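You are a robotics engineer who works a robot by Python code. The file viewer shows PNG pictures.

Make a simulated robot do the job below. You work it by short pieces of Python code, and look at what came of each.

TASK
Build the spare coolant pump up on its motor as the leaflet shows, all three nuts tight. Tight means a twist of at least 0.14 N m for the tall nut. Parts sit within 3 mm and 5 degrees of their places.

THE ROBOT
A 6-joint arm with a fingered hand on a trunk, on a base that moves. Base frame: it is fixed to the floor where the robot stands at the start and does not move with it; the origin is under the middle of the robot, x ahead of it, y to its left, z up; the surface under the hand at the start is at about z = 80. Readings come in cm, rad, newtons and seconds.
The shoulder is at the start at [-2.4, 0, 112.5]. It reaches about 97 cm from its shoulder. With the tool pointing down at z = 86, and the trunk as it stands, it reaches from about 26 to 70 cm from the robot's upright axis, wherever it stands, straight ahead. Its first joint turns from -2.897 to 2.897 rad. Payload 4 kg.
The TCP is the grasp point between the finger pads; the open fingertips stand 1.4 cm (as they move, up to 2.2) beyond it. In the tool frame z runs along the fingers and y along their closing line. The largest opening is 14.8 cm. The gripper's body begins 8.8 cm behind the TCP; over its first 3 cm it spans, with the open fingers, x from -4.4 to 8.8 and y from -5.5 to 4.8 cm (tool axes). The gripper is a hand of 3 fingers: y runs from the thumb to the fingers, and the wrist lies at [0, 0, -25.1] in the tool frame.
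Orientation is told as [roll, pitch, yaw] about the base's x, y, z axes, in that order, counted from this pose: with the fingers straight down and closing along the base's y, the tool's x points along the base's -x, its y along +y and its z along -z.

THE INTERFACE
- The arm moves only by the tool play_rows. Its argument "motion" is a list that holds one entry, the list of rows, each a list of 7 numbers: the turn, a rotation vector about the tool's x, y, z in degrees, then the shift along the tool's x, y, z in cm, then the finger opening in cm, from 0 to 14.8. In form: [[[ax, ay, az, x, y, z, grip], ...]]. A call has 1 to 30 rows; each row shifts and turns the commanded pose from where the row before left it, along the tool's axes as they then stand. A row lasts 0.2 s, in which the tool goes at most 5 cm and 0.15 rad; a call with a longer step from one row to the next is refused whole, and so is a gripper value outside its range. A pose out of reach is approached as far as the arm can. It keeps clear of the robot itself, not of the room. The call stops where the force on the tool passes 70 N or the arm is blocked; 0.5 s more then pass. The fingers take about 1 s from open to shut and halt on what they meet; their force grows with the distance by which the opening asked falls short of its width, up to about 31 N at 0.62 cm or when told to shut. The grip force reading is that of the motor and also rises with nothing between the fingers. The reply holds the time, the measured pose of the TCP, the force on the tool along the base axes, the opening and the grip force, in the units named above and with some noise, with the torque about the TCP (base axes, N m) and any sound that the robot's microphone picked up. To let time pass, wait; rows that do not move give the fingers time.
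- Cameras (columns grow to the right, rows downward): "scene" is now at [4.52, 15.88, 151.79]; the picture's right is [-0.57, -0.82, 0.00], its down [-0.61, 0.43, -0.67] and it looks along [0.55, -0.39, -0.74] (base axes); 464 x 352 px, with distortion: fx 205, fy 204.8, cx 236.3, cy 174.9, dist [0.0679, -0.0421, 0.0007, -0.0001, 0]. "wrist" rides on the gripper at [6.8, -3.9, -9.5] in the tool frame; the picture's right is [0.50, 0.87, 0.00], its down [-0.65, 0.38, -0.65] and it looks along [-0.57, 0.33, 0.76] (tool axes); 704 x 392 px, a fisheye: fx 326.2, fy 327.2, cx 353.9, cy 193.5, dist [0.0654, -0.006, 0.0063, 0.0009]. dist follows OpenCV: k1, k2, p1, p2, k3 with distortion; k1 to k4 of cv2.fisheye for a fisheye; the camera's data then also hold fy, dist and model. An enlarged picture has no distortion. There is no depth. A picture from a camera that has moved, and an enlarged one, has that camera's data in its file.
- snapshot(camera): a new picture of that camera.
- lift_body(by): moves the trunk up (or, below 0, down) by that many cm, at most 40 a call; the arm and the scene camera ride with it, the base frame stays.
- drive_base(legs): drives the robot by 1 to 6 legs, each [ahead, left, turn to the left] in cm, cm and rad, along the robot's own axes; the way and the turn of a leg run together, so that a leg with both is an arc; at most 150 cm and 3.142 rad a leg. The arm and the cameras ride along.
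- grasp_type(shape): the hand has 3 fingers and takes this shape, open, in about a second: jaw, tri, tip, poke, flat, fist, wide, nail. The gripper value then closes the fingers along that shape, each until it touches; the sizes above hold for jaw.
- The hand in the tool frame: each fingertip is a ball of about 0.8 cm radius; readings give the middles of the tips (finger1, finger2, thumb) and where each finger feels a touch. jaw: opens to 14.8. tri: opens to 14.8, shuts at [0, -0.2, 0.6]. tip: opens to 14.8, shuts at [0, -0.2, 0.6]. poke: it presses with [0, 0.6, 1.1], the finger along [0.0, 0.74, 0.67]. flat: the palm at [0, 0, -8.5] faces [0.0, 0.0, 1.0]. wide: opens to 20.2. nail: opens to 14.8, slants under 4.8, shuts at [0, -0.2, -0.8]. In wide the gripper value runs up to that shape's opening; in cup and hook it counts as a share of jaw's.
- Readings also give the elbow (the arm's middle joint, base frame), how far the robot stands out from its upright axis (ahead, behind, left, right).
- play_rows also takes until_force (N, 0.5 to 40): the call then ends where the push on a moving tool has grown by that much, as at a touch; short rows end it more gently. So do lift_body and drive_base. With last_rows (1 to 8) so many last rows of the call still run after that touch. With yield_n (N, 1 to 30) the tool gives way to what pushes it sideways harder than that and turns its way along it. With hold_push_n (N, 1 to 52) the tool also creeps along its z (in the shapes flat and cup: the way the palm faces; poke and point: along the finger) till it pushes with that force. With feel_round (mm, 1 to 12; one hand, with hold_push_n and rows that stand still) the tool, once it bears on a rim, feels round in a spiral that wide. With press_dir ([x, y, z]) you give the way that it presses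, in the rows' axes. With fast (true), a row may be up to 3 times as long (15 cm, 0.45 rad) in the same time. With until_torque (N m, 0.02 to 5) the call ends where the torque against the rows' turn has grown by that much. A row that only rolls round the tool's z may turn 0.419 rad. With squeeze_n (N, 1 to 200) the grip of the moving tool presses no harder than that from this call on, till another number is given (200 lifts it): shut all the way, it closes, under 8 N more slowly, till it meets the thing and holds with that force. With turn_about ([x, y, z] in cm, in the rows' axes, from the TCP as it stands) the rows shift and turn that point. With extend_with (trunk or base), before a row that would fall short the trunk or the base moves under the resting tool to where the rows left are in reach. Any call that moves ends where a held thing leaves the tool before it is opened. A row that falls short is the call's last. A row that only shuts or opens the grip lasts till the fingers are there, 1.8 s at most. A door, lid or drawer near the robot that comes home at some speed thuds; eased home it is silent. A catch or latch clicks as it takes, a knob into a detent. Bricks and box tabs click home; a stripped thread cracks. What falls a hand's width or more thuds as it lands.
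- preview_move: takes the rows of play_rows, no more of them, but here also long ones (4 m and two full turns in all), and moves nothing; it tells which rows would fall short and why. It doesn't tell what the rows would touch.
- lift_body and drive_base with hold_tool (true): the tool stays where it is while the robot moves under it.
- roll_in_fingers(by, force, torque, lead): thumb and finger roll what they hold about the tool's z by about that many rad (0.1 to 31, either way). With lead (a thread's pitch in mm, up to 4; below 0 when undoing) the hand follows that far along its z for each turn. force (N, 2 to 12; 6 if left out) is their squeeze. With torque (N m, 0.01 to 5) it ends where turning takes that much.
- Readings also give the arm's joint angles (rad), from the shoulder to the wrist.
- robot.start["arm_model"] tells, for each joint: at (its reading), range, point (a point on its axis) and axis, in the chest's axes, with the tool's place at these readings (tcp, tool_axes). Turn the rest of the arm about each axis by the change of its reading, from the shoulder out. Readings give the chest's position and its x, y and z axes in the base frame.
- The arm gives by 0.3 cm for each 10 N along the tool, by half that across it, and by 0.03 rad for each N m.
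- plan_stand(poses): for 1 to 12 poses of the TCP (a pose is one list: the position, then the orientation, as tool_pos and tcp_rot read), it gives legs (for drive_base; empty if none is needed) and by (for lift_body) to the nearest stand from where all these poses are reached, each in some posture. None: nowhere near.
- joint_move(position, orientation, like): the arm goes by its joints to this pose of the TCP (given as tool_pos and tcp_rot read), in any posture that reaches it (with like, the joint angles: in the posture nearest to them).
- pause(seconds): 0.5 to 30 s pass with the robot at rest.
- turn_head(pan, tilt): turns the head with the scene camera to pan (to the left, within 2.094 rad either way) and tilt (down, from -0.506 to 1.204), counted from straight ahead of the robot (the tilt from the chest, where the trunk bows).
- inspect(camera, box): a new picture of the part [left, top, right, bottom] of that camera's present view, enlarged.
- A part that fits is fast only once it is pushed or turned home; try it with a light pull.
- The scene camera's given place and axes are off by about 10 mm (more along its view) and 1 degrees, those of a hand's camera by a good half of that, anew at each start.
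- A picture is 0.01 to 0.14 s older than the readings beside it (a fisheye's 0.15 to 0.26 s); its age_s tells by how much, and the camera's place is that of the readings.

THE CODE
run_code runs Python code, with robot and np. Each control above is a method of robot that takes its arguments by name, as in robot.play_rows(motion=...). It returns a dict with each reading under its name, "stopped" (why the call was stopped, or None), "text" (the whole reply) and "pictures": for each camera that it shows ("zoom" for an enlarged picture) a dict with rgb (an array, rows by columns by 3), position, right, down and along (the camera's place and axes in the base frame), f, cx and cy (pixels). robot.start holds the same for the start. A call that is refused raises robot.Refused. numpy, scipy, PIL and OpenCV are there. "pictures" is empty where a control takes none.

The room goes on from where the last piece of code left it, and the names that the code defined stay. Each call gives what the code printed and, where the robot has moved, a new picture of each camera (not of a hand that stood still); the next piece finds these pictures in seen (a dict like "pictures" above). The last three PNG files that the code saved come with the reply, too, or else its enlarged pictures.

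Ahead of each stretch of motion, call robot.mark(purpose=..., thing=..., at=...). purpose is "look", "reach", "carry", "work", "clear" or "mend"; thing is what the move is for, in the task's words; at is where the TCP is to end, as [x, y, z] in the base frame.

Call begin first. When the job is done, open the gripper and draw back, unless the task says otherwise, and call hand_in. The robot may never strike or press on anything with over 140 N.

Request:
begin()

```text
The code runs in /workdir/runs/start0.
t: 0.0
tool_pos: [41.6, -9.67, 123.61]
tcp_rot: [0.0, -0.002, -0.001]
ft_force: [0.6, 0.4, 0.6]
torque: [-0.02, -0.01, 0.01]
opening: 14.78
finger_force: 0.0
shape: jaw
fingertips: [[7.11, 4.03, 0.55], [-7.04, 4.12, 0.61], [0.04, -8.27, 0.54]]
joint angles: [0.243, 0.047, 0.0, 1.508, 0.031, 1.457, -1.815]
elbow: [7.64, -1.21, 148.79]
trunk travel left (down, up): [-27.5, 4.2]
robot x, y, heading: [-0.21, 0.22, 0.001]
stands out: [49.9, 27.8, 35.9, 26.0]
chest position: [-5.47, 0.05, 112.9]
chest axes: [[0.9912, 0.0, -0.1322], [0.0, 1.0, 0.0], [0.1322, 0.0, 0.9912]]
head pan, tilt: [-0.613, 0.834]
at 0 s; pictures: scene, wrist
```

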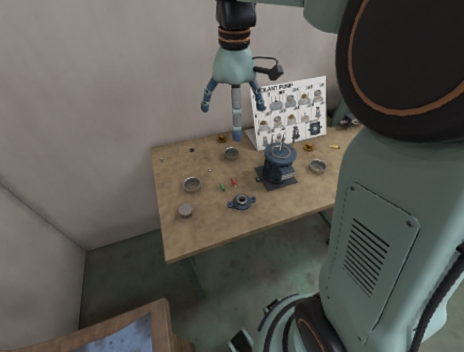

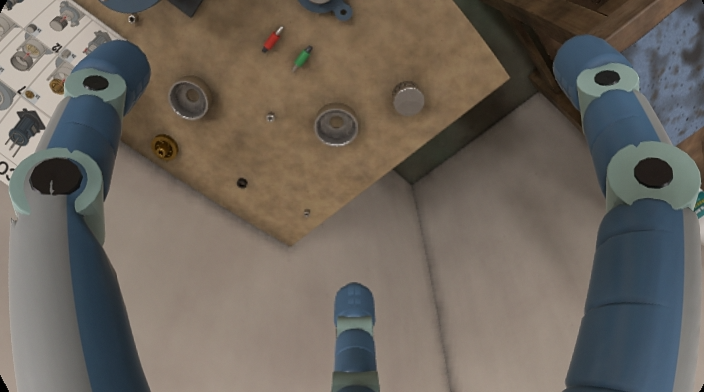

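```python
print(robot.start.keys())
print(robot.start['arm_model'])
for k,v in robot.start['pictures'].items():
    print(k,{a:(b if a!='rgb' else b.shape) for a,b in v.items()})
r=robot.inspect(camera='scene',box=[245,70,335,155])
print(r['text'])
print({a:(b if a!='rgb' else b.shape) for a,b in r['pictures']['zoom'].items()})
r=robot.inspect(camera='scene',box=[145,125,255,225])
r=robot.inspect(camera='scene',box=[245,110,365,210])
```

```text
dict_keys(['stopped', 'text', 't', 'tool_pos', 'tcp_rot', 'ft_force', 'torque', 'opening', 'finger_force', 'shape', 'fingertips', 'joint angles', 'elbow', 'trunk travel left (down, up)', 'robot x, y, heading', 'stands out', 'chest position', 'chest axes', 'head pan, tilt', 'pictures', 'arm_model'])
{'at': [0.24347, 0.04747, 0.0, 1.50727, 0.03211, 1.45752, -1.81584], 'range': [[-2.86234, 2.86234], [-1.46608, 2.05949], [0.0, 0.0], [0.03491, 2.56563], [-2.86234, 2.86234], [-2.00713, 2.00713], [-3.00197, 3.00197]], 'point': [[3.0, 0.0, -16.75], [3.0, 0.0, 0.0], [3.52, -0.13, 11.22], [8.41, -1.34, 37.22], [19.08, -3.99, 41.2], [41.89, -9.66, 41.57], [42.82, -9.66, 34.63]], 'axis': [[0.0, 0.0, -1.0], [0.2411, 0.9705, 0.0], [0.0, 0.0, 0.0], [0.2411, 0.9705, 0.0], [0.9704, -0.241, 0.016], [0.2404, 0.9701, 0.0321], [0.1329, -0.0001, -0.9911]], 'slides': [False, False, False, False, False, False, False], 'tcp': [45.22, -9.66, 16.73], 'tool_axes': [[-0.9911, -0.0001, -0.1329], [-0.0001, 1.0, -0.0001], [0.1329, -0.0001, -0.9911]]}
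scene {'position': array([  4.52,  15.88, 151.79]), 'right': array([-0.5748, -0.8183,  0.    ]), 'down': array([-0.6062,  0.4258, -0.6717]), 'along': array([ 0.5497, -0.3861, -0.7408]), 'f': 205.0, 'cx': 236.3, 'cy': 174.9, 'fy': 204.8, 'dist': array([ 0.0679, -0.0421,  0.0007, -0.0001,  0.    ]), 'model': 'radial', 'age_s': 0.023, 'rgb': (352, 464, 3)}
wrist {'position': array([ 34.95, -13.68, 132.95]), 'right': array([-5.008e-01,  8.656e-01, -3.000e-04]), 'down': array([0.6545, 0.3788, 0.6543]), 'along': array([ 0.5665,  0.3275, -0.7562]), 'f': 326.2, 'cx': 353.9, 'cy': 193.5, 'fy': 327.2, 'dist': array([ 0.0654, -0.006 ,  0.0063,  0.0009]), 'model': 'fisheye', 'age_s': 0.156, 'rgb': (392, 704, 3)}
4.22 times; it has an f, cx and cy of its own
{'position': array([  4.52,  15.88, 151.79]), 'right': array([-0.5748, -0.8183,  0.    ]), 'down': array([-0.6062,  0.4258, -0.6717]), 'along': array([ 0.5497, -0.3861, -0.7408]), 'f': 866.0, 'cx': 8.1, 'cy': 437.4, 'age_s': 0.023, 'rgb': (354, 464, 3)}
at 0 s; pictures: 002_zoom.png, 003_zoom.png, 004_zoom.png
```

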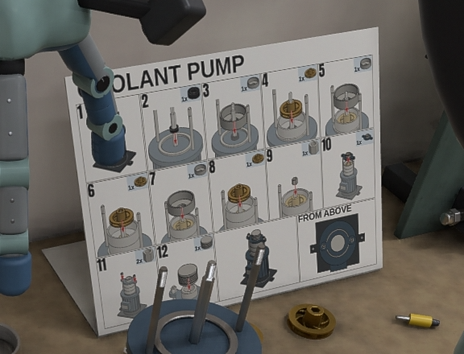

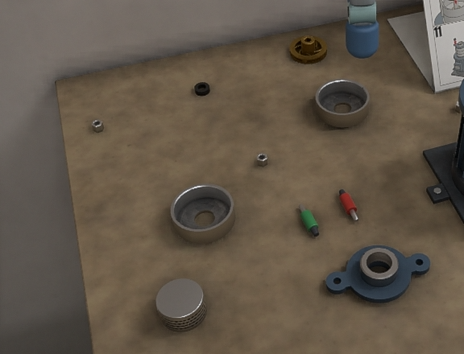

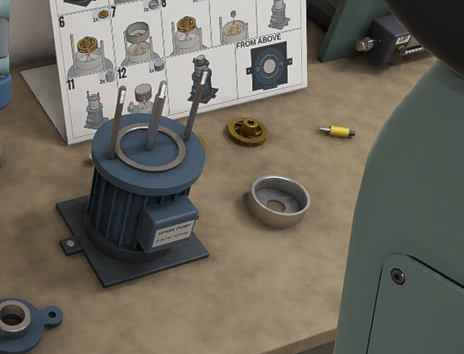

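```python
from PIL import Image
import cv2
def zoom(cam,box,name=None,scale=2):
    r=robot.inspect(camera=cam,box=box)
    p=r['pictures']['zoom']
    if name:
        im=Image.fromarray(p['rgb'])
        im=im.resize((int(im.width*scale),int(im.height*scale)),Image.LANCZOS)
        im.save(name)
    return p
zoom('scene',[255,82,295,114],'a.png')
zoom('scene',[290,80,330,112],'b.png')
zoom('scene',[255,108,295,140],'c.png')
```

```text
at 0 s; pictures: a.png, b.png, c.png
```

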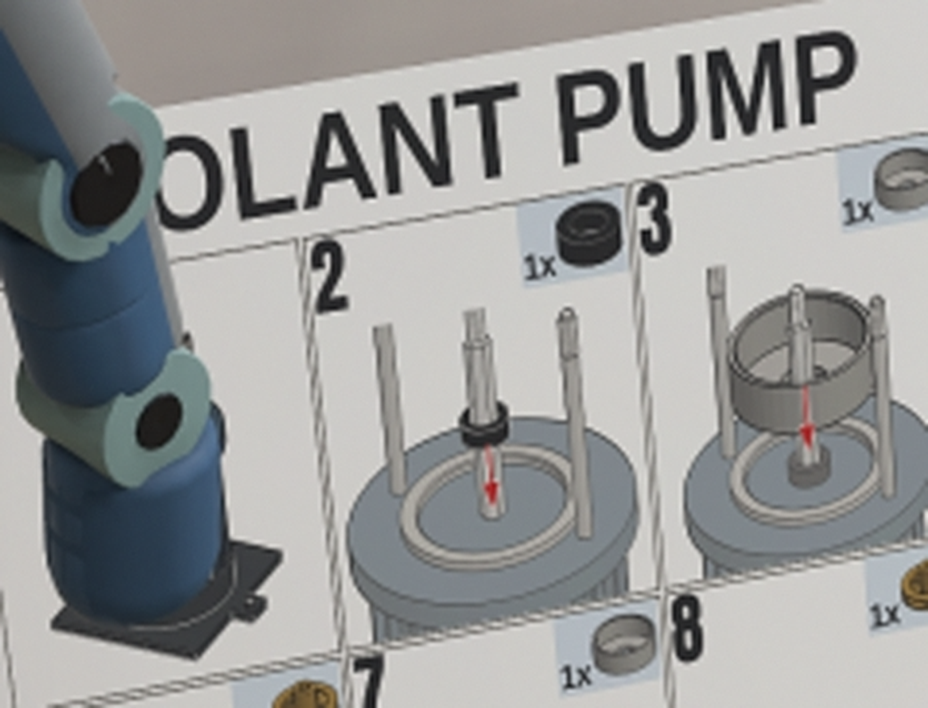

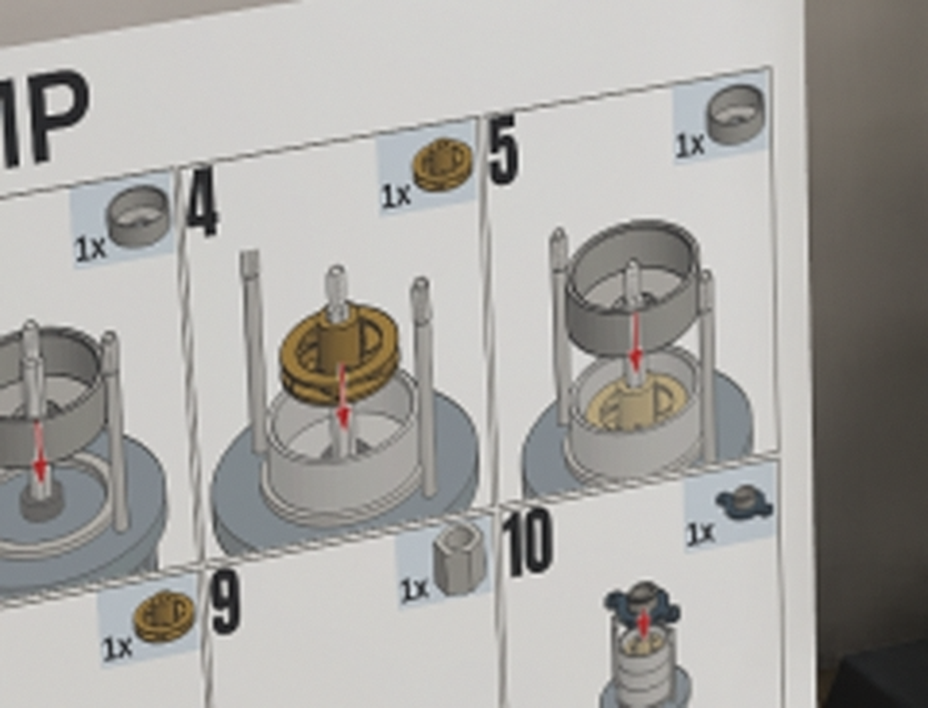

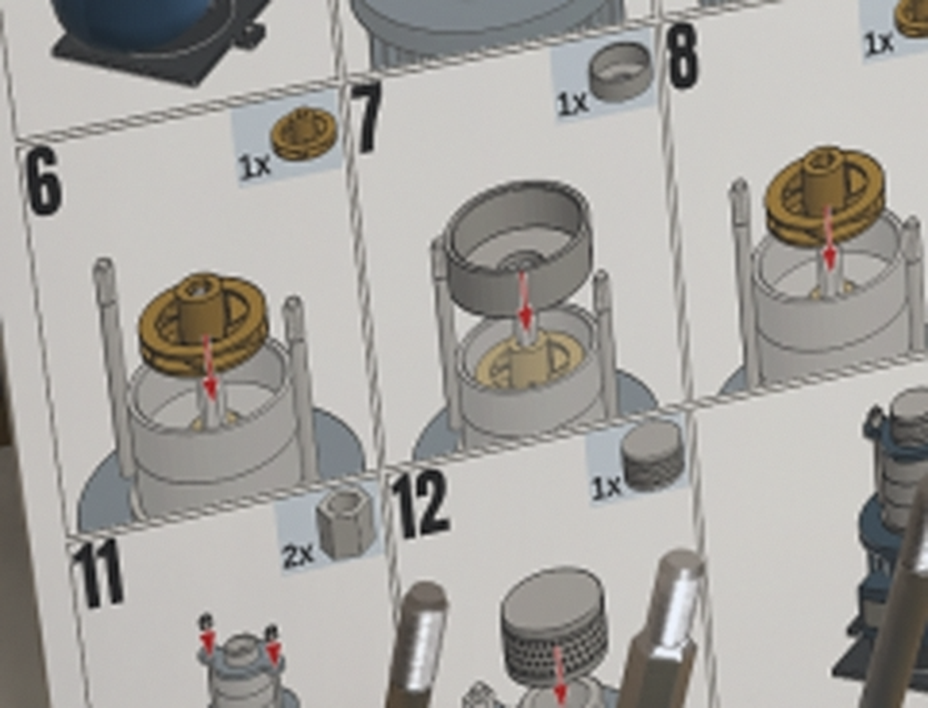

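```python
zoom('scene',[290,105,330,140],'a.png')
zoom('scene',[258,125,303,155],'b.png')
zoom('scene',[255,132,305,175],'c.png')
```

```text
at 0 s; pictures: a.png, b.png, c.png
```

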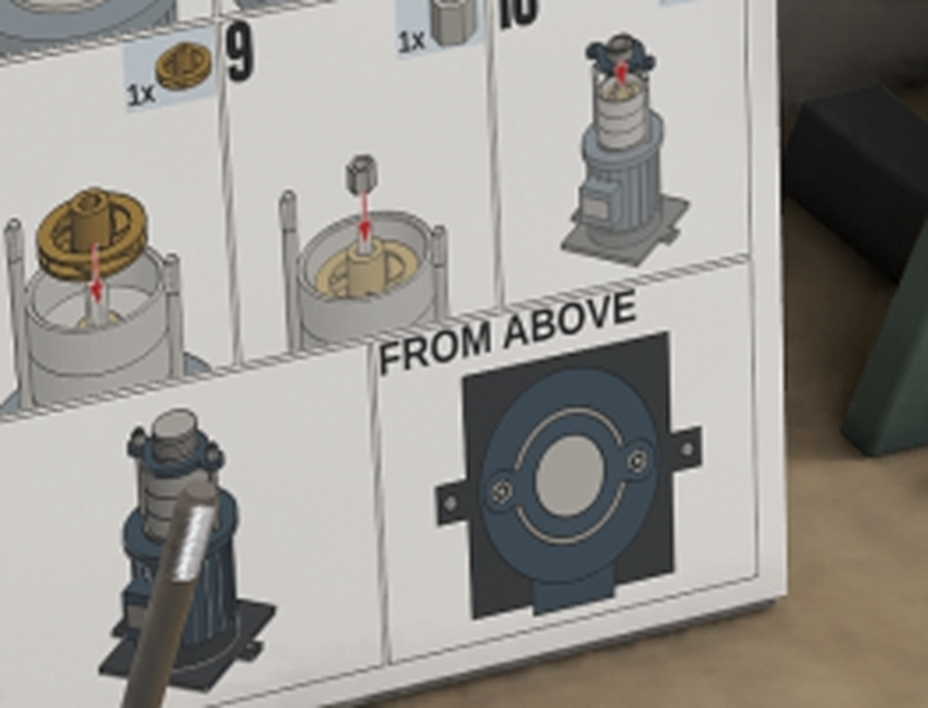

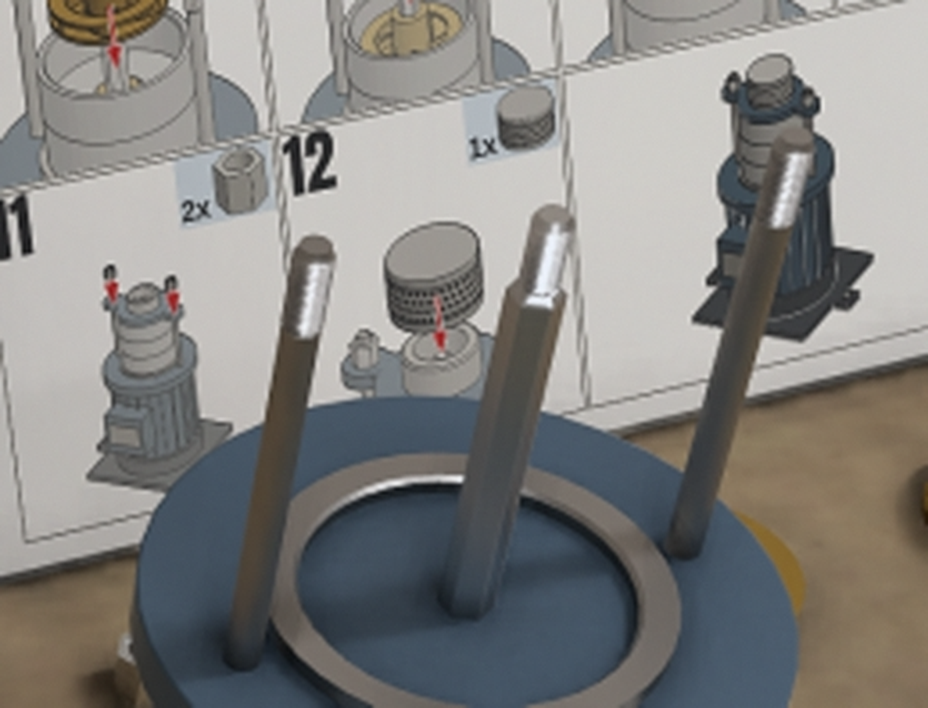

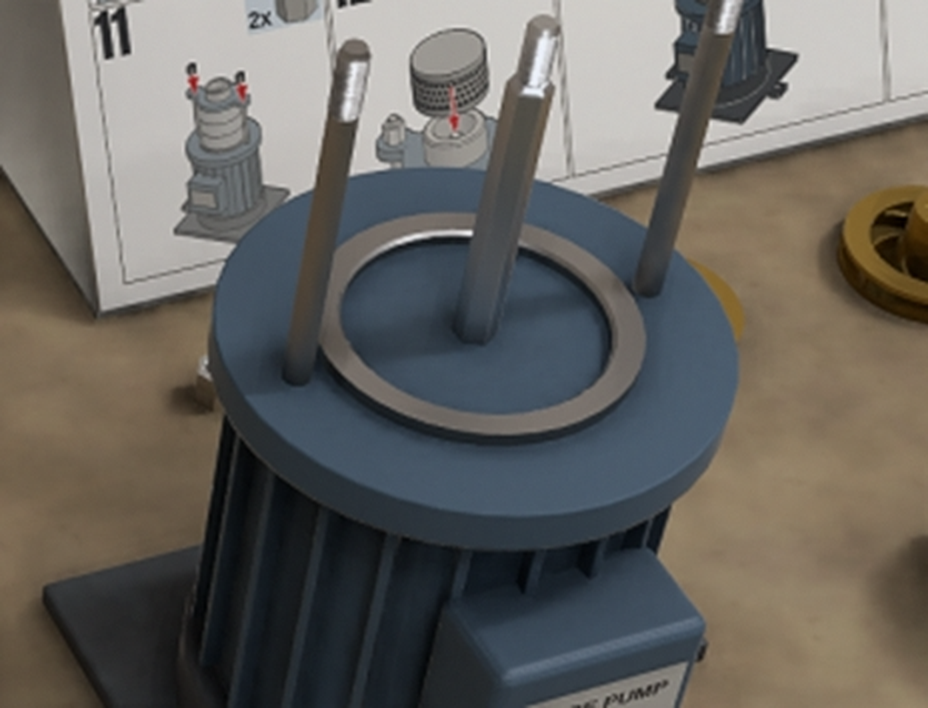

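```python
zoom('wrist',[0,0,170,200],'a.png',1.5)
zoom('wrist',[110,0,330,230],'b.png',1.5)
zoom('wrist',[250,0,470,230],'c.png',1.5)
```

```text
at 0 s; pictures: a.png, b.png, c.png
```

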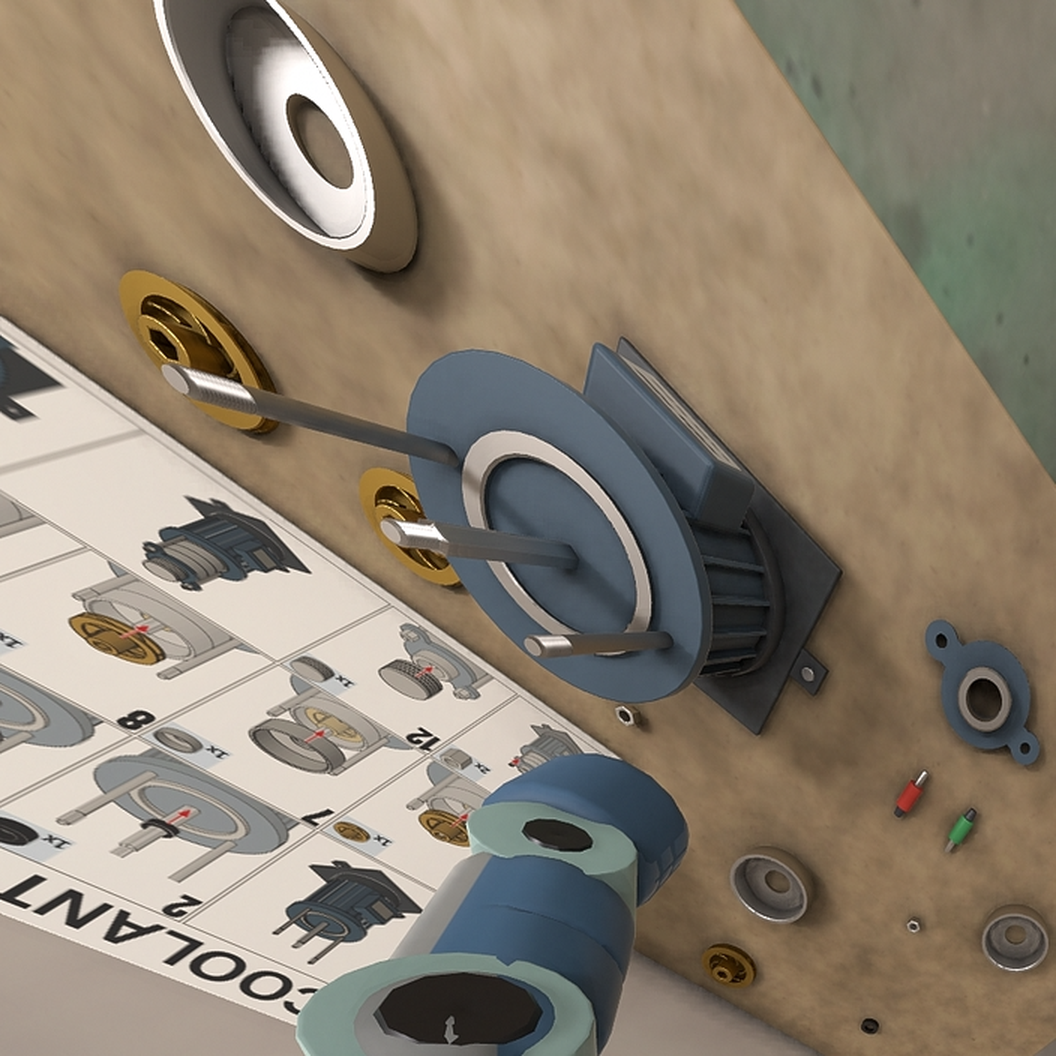

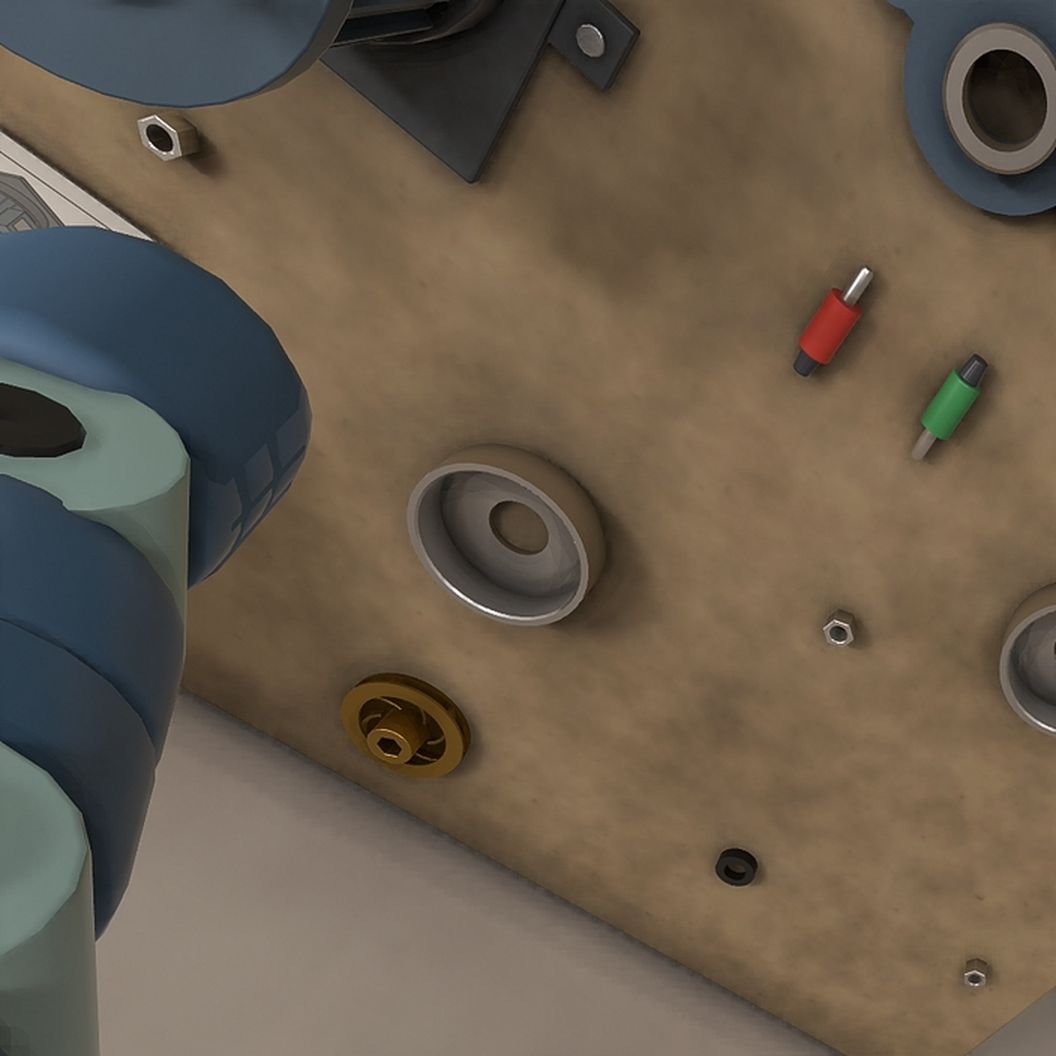

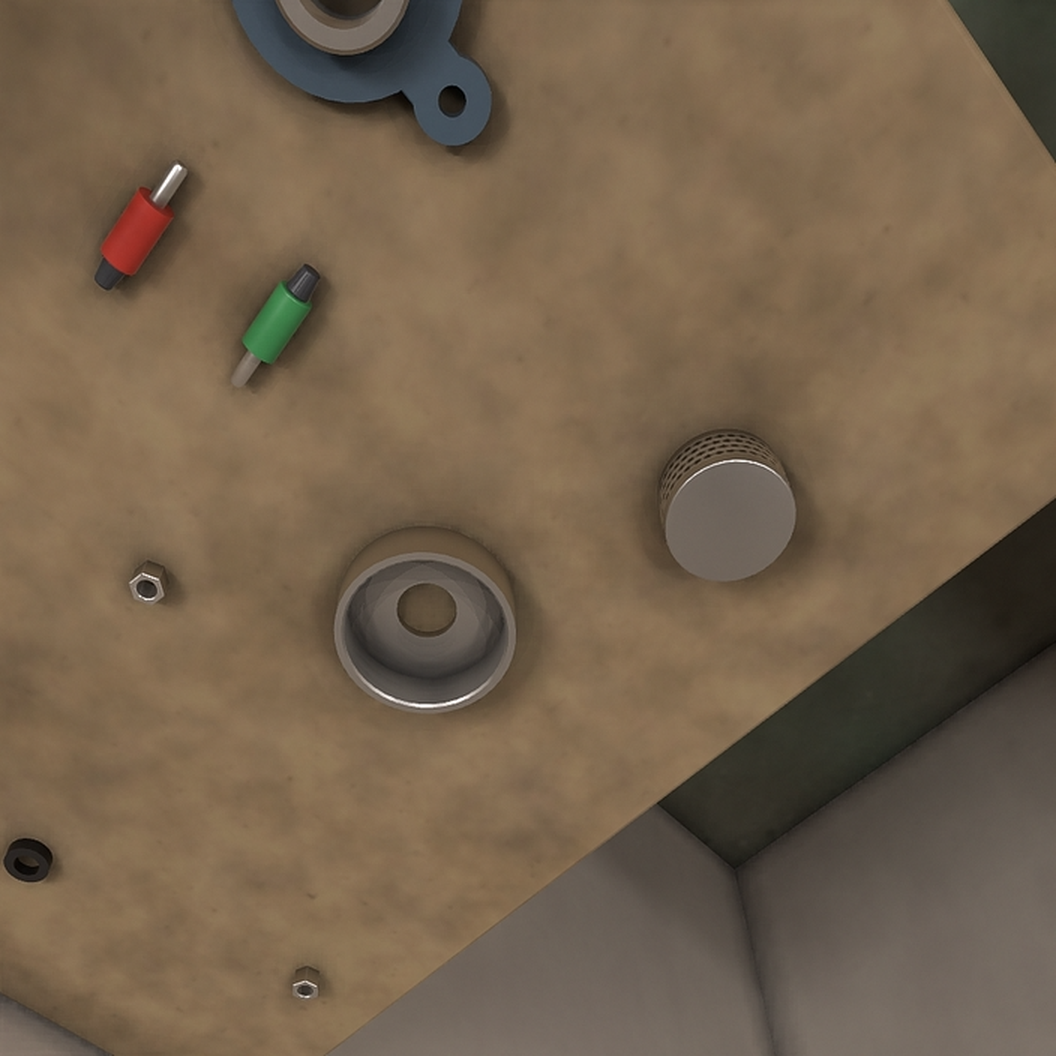

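```python
from scipy.spatial.transform import Rotation as Rot
import pickle,os
np.set_printoptions(precision=3,suppress=True,linewidth=150)
def camR(p): return np.array([p['right'],p['down'],p['along']],float).T
def ray(p,u,v):
    fy=p.get('fy',p['f'])
    x=(u-p['cx'])/p['f']; y=(v-p['cy'])/fy
    m=p.get('model')
    if m=='fisheye':
        k=p['dist']; rd=np.hypot(x,y); th=rd
        for i in range(20):
            f=th*(1+k[0]*th**2+k[1]*th**4+k[2]*th**6+k[3]*th**8)-rd
            df=1+3*k[0]*th**2+5*k[1]*th**4+7*k[2]*th**6+9*k[3]*th**8
            th-=f/df
        d=np.array([np.sin(th)*x/max(rd,1e-9),np.sin(th)*y/max(rd,1e-9),np.cos(th)])
    elif m=='radial':
        q=cv2.undistortPoints(np.array([[[x,y]]],float),np.eye(3),np.array(p['dist'],float))[0,0]
        d=np.array([q[0],q[1],1.])
    else: d=np.array([x,y,1.])
    d=camR(p)@d
    return np.array(p['position'],float),d/np.linalg.norm(d)
def proj(p,X):
    X=np.atleast_2d(np.array(X,float))
    c=(X-p['position'])@camR(p)
    m=p.get('model'); fy=p.get('fy',p['f'])
    if m=='fisheye':
        k=p['dist']; r=np.hypot(c[:,0],c[:,1]); th=np.arctan2(r,c[:,2])
        rd=th*(1+k[0]*th**2+k[1]*th**4+k[2]*th**6+k[3]*th**8)
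        x=rd*c[:,0]/r; y=rd*c[:,1]/r
    elif m=='radial':
        k=p['dist']; x0=c[:,0]/c[:,2]; y0=c[:,1]/c[:,2]; r2=x0**2+y0**2
        s=1+k[0]*r2+k[1]*r2**2+k[4]*r2**3
        x=x0*s+2*k[2]*x0*y0+k[3]*(r2+2*x0**2); y=y0*s+k[2]*(r2+2*y0**2)+2*k[3]*x0*y0
    else: x=c[:,0]/c[:,2]; y=c[:,1]/c[:,2]
    return np.stack([x*p['f']+p['cx'],y*fy+p['cy']],1)
def onz(p,u,v,z):
    o,d=ray(p,u,v); return o+d*(z-o[2])/d[2]
def tri(rays):
    A=np.zeros((3,3));b=np.zeros(3)
    for o,d in rays:
        M=np.eye(3)-np.outer(d,d);A+=M;b+=M@o
    X=np.linalg.solve(A,b)
    return X,[float(np.linalg.norm(np.cross(X-o,d))) for o,d in rays]
S0=robot.start['pictures']['scene'];W0=robot.start['pictures']['wrist']
pts={'seal':((192.5,150.2),(242,183)),'nutA':((168,161),(307,212.5)),'nutB':((207,169),(270,117.5)),'bowl1':((192.5,183),(336,126)),'bowl2':((226,152.5),(189,99)),'imp1':((218,136),(164,148)),'strainer':((187.5,209),(409,101))}
for k,(a,b) in pts.items():
    print(k,tri([ray(S0,*a),ray(W0,*b)]),onz(S0,*a,81),onz(W0,*b,81))
Image.fromarray(S0['rgb']).resize((464*3,352*3),Image.LANCZOS).save('a.png')
Image.fromarray(W0['rgb']).resize((704*2,392*2),Image.LANCZOS).save('b.png')
```

```text
seal (array([ 85.179, -12.929,  79.626]), [0.5524104581940542, 0.5524104581940277]) [ 84.409 -12.337  81.   ] [ 83.193 -13.133  81.   ]
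nutA (array([81.456,  1.727, 83.444]), [0.1450660498789586, 0.14506604987892227]) [83.988  1.208 81.   ] [83.955  2.556 81.   ]
nutB (array([ 67.596, -12.59 ,  80.11 ]), [1.2916303763994608, 1.2916303763994281]) [ 68.218 -11.747  81.   ] [ 65.813 -13.311  81.   ]
bowl1 (array([61.394, -1.927, 83.182]), [0.9679172741018671, 0.9679172741018822]) [64.329 -2.116 81.   ] [61.577 -2.026 81.   ]
bowl2 (array([ 71.778, -27.404,  80.057]), [2.216711999072261, 2.2167119990722632]) [ 72.915 -25.653  81.   ] [ 69.279 -28.501  81.   ]
imp1 (array([ 85.879, -30.755,  79.992]), [1.9671171387511042, 1.967117138751127]) [ 87.102 -29.571  81.   ] [ 82.77 -31.22  81.  ]
strainer (array([50.496,  5.848, 83.878]), [0.670330643273971, 0.6703306432739748]) [53.163  5.749 81.   ] [50.794  6.501 81.   ]
at 0 s; pictures: a.png, b.png
```

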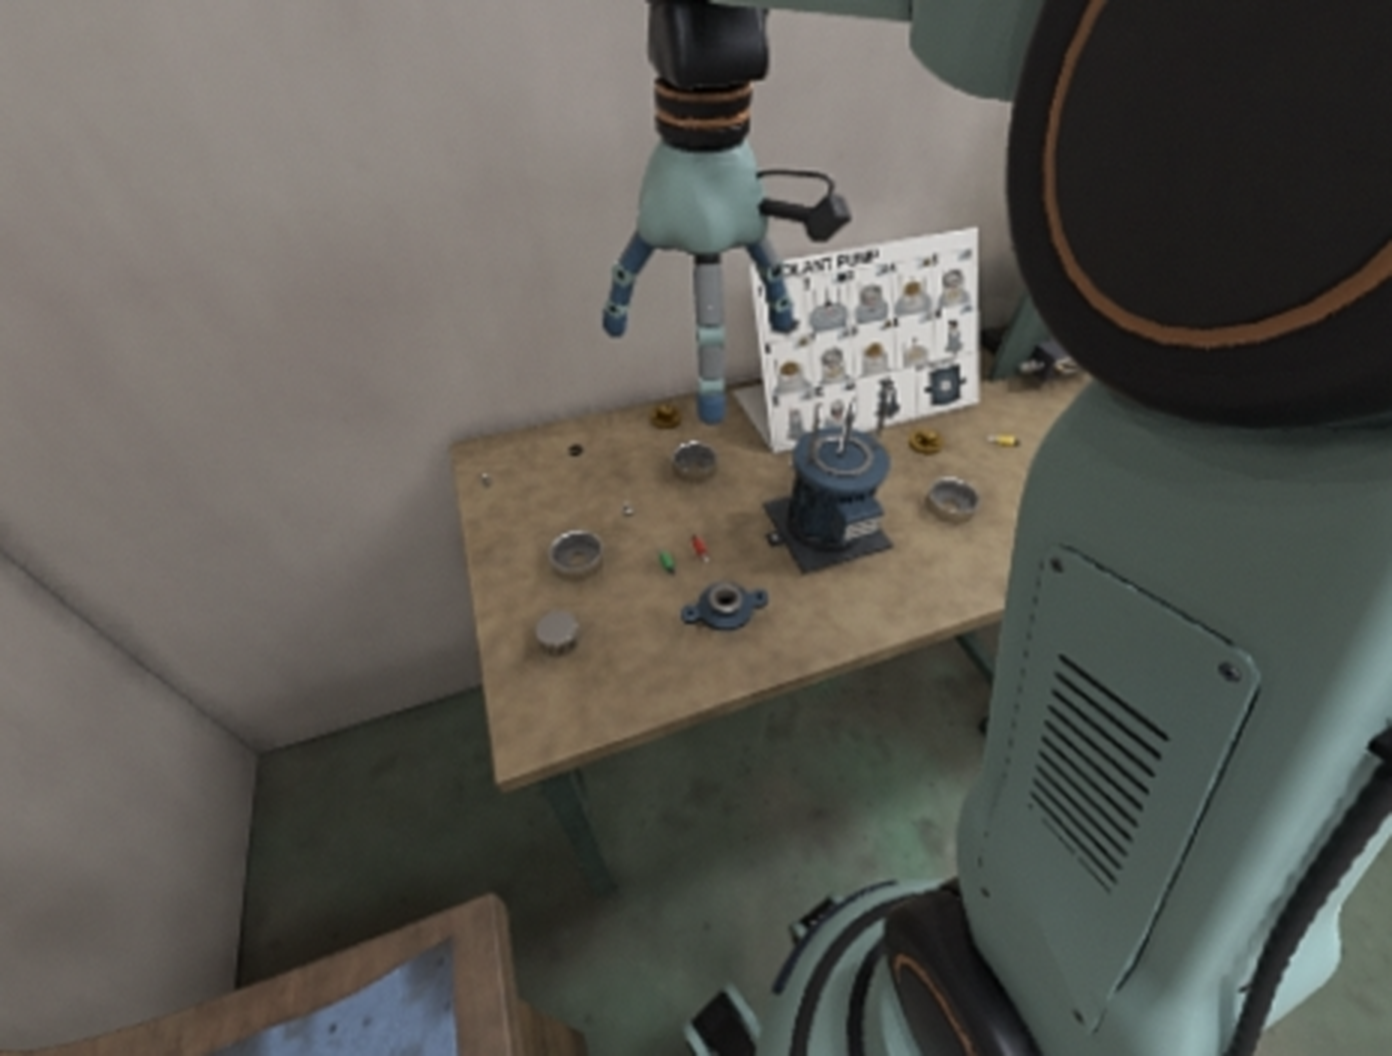

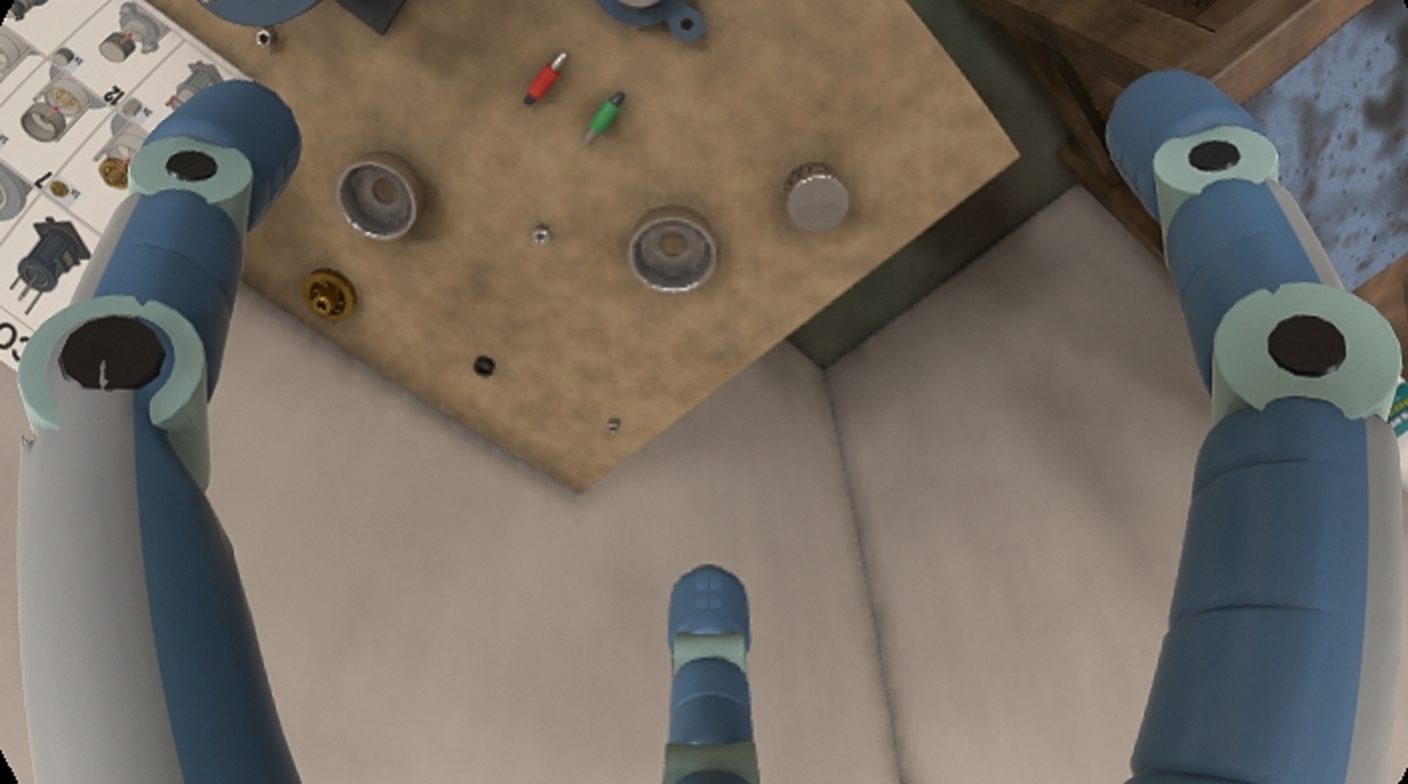

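```python
for k,a in {'tabFL':(500/3,784/3),'tabBL':(453/3,444/3),'tabF2':(1000/3,612/3),'tabB2':(735/3,390/3),'leafL':(772/3,450/3),'leafR':(979/3,404/3),'leafback':(735/3,392/3),'baseFL':(805/3,570/3),'baseFR':(891/3,544/3),'baseBL':(764/3,502/3),'cover':(725/3,610/3),'bowl3':(952/3,506/3),'imp2':(927/3,443/3),'yellow':(1005/3,441/3),'red':(700/3,548/3),'green':(667/3,562/3)}.items():
    print(k,onz(S0,*a,80))
for k,a in {'tabFL':(1019/2,155/2),'tabBL':(581/2,492/2),'baseBL':(383/2,35/2),'tall':(264/2,38/2)}.items():
    print(k,onz(W0,*a,80))
Z={}
Z['w_a']=zoom('wrist',[0,0,170,200])
Z['w_motor']=zoom('wrist',[40,0,160,40],'a.png',1.5)
Z['w_motor2']=zoom('wrist',[0,0,100,30],'b.png',1.5)
for k in Z: print(k,{a:(b if a!='rgb' else b.shape) for a,b in Z[k].items()})
```

```text
tabFL [39.036 20.387 80.   ]
tabBL [99.558  4.375 80.   ]
tabF2 [ 21.416 -45.051  80.   ]
tabB2 [ 84.041 -46.225  80.   ]
leafL [ 65.983 -40.925  80.   ]
leafR [ 53.694 -80.985  80.   ]
leafback [ 83.516 -45.834  80.   ]
baseFL [ 42.265 -27.945  80.   ]
baseFR [ 38.594 -41.965  80.   ]
baseBL [ 56.721 -31.757  80.   ]
cover [ 43.316 -14.12   80.   ]
bowl3 [ 38.691 -55.809  80.   ]
imp2 [ 51.585 -64.484  80.   ]
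yellow [ 44.063 -75.956  80.   ]
red [ 54.646 -17.671  80.   ]
green [ 55.23  -12.095  80.   ]
tabFL [37.325 19.551 80.   ]
tabBL [97.933  4.111 80.   ]
baseBL [ 55.157 -32.564  80.   ]
tall [ 59.576 -43.29   80.   ]
w_a {'position': array([ 34.95, -13.68, 132.95]), 'right': array([-0.501,  0.866, -0.   ]), 'down': array([0.654, 0.379, 0.654]), 'along': array([ 0.567,  0.328, -0.756]), 'f': 323.8, 'cx': 694.3, 'cy': 694.3, 'age_s': 0.156, 'rgb': (704, 704, 3)}
w_motor {'position': array([ 34.95, -13.68, 132.95]), 'right': array([-0.501,  0.866, -0.   ]), 'down': array([0.654, 0.379, 0.654]), 'along': array([ 0.567,  0.328, -0.756]), 'f': 899.4, 'cx': 1338.3, 'cy': 1013.5, 'age_s': 0.156, 'rgb': (704, 704, 3)}
w_motor2 {'position': array([ 34.95, -13.68, 132.95]), 'right': array([-0.501,  0.866, -0.   ]), 'down': array([0.654, 0.379, 0.654]), 'along': array([ 0.567,  0.328, -0.756]), 'f': 472.3, 'cx': 1012.8, 'cy': 1012.8, 'age_s': 0.156, 'rgb': (704, 704, 3)}
at 0 s; pictures: a.png, b.png
```

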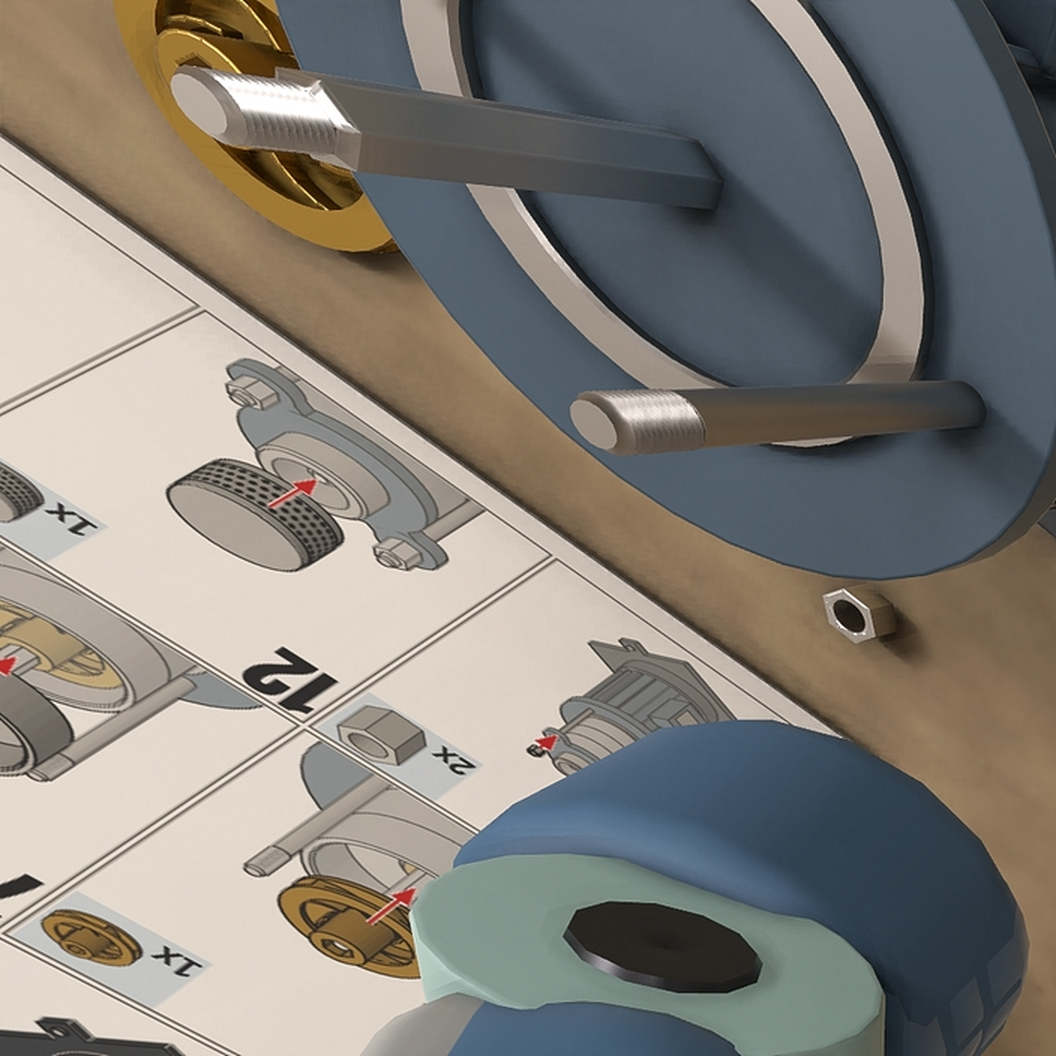

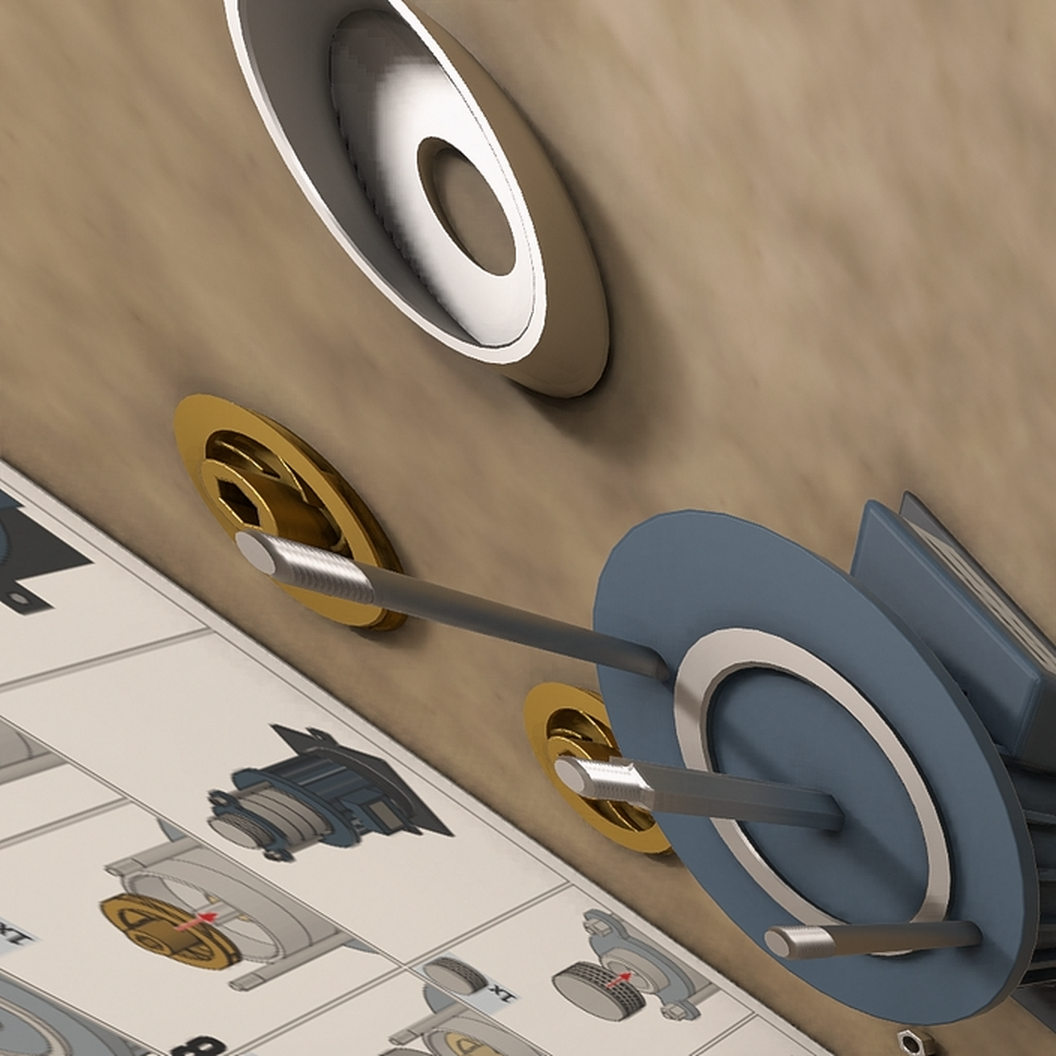

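```python
Z['s_motor']=zoom('scene',[255,130,305,170],'a.png',2)
Z['s_left']=zoom('scene',[155,130,235,191],'b.png',2)
Z['s_left2']=zoom('scene',[178,165,258,226],'c.png',2)
```

```text
at 0 s; pictures: a.png, b.png, c.png
```

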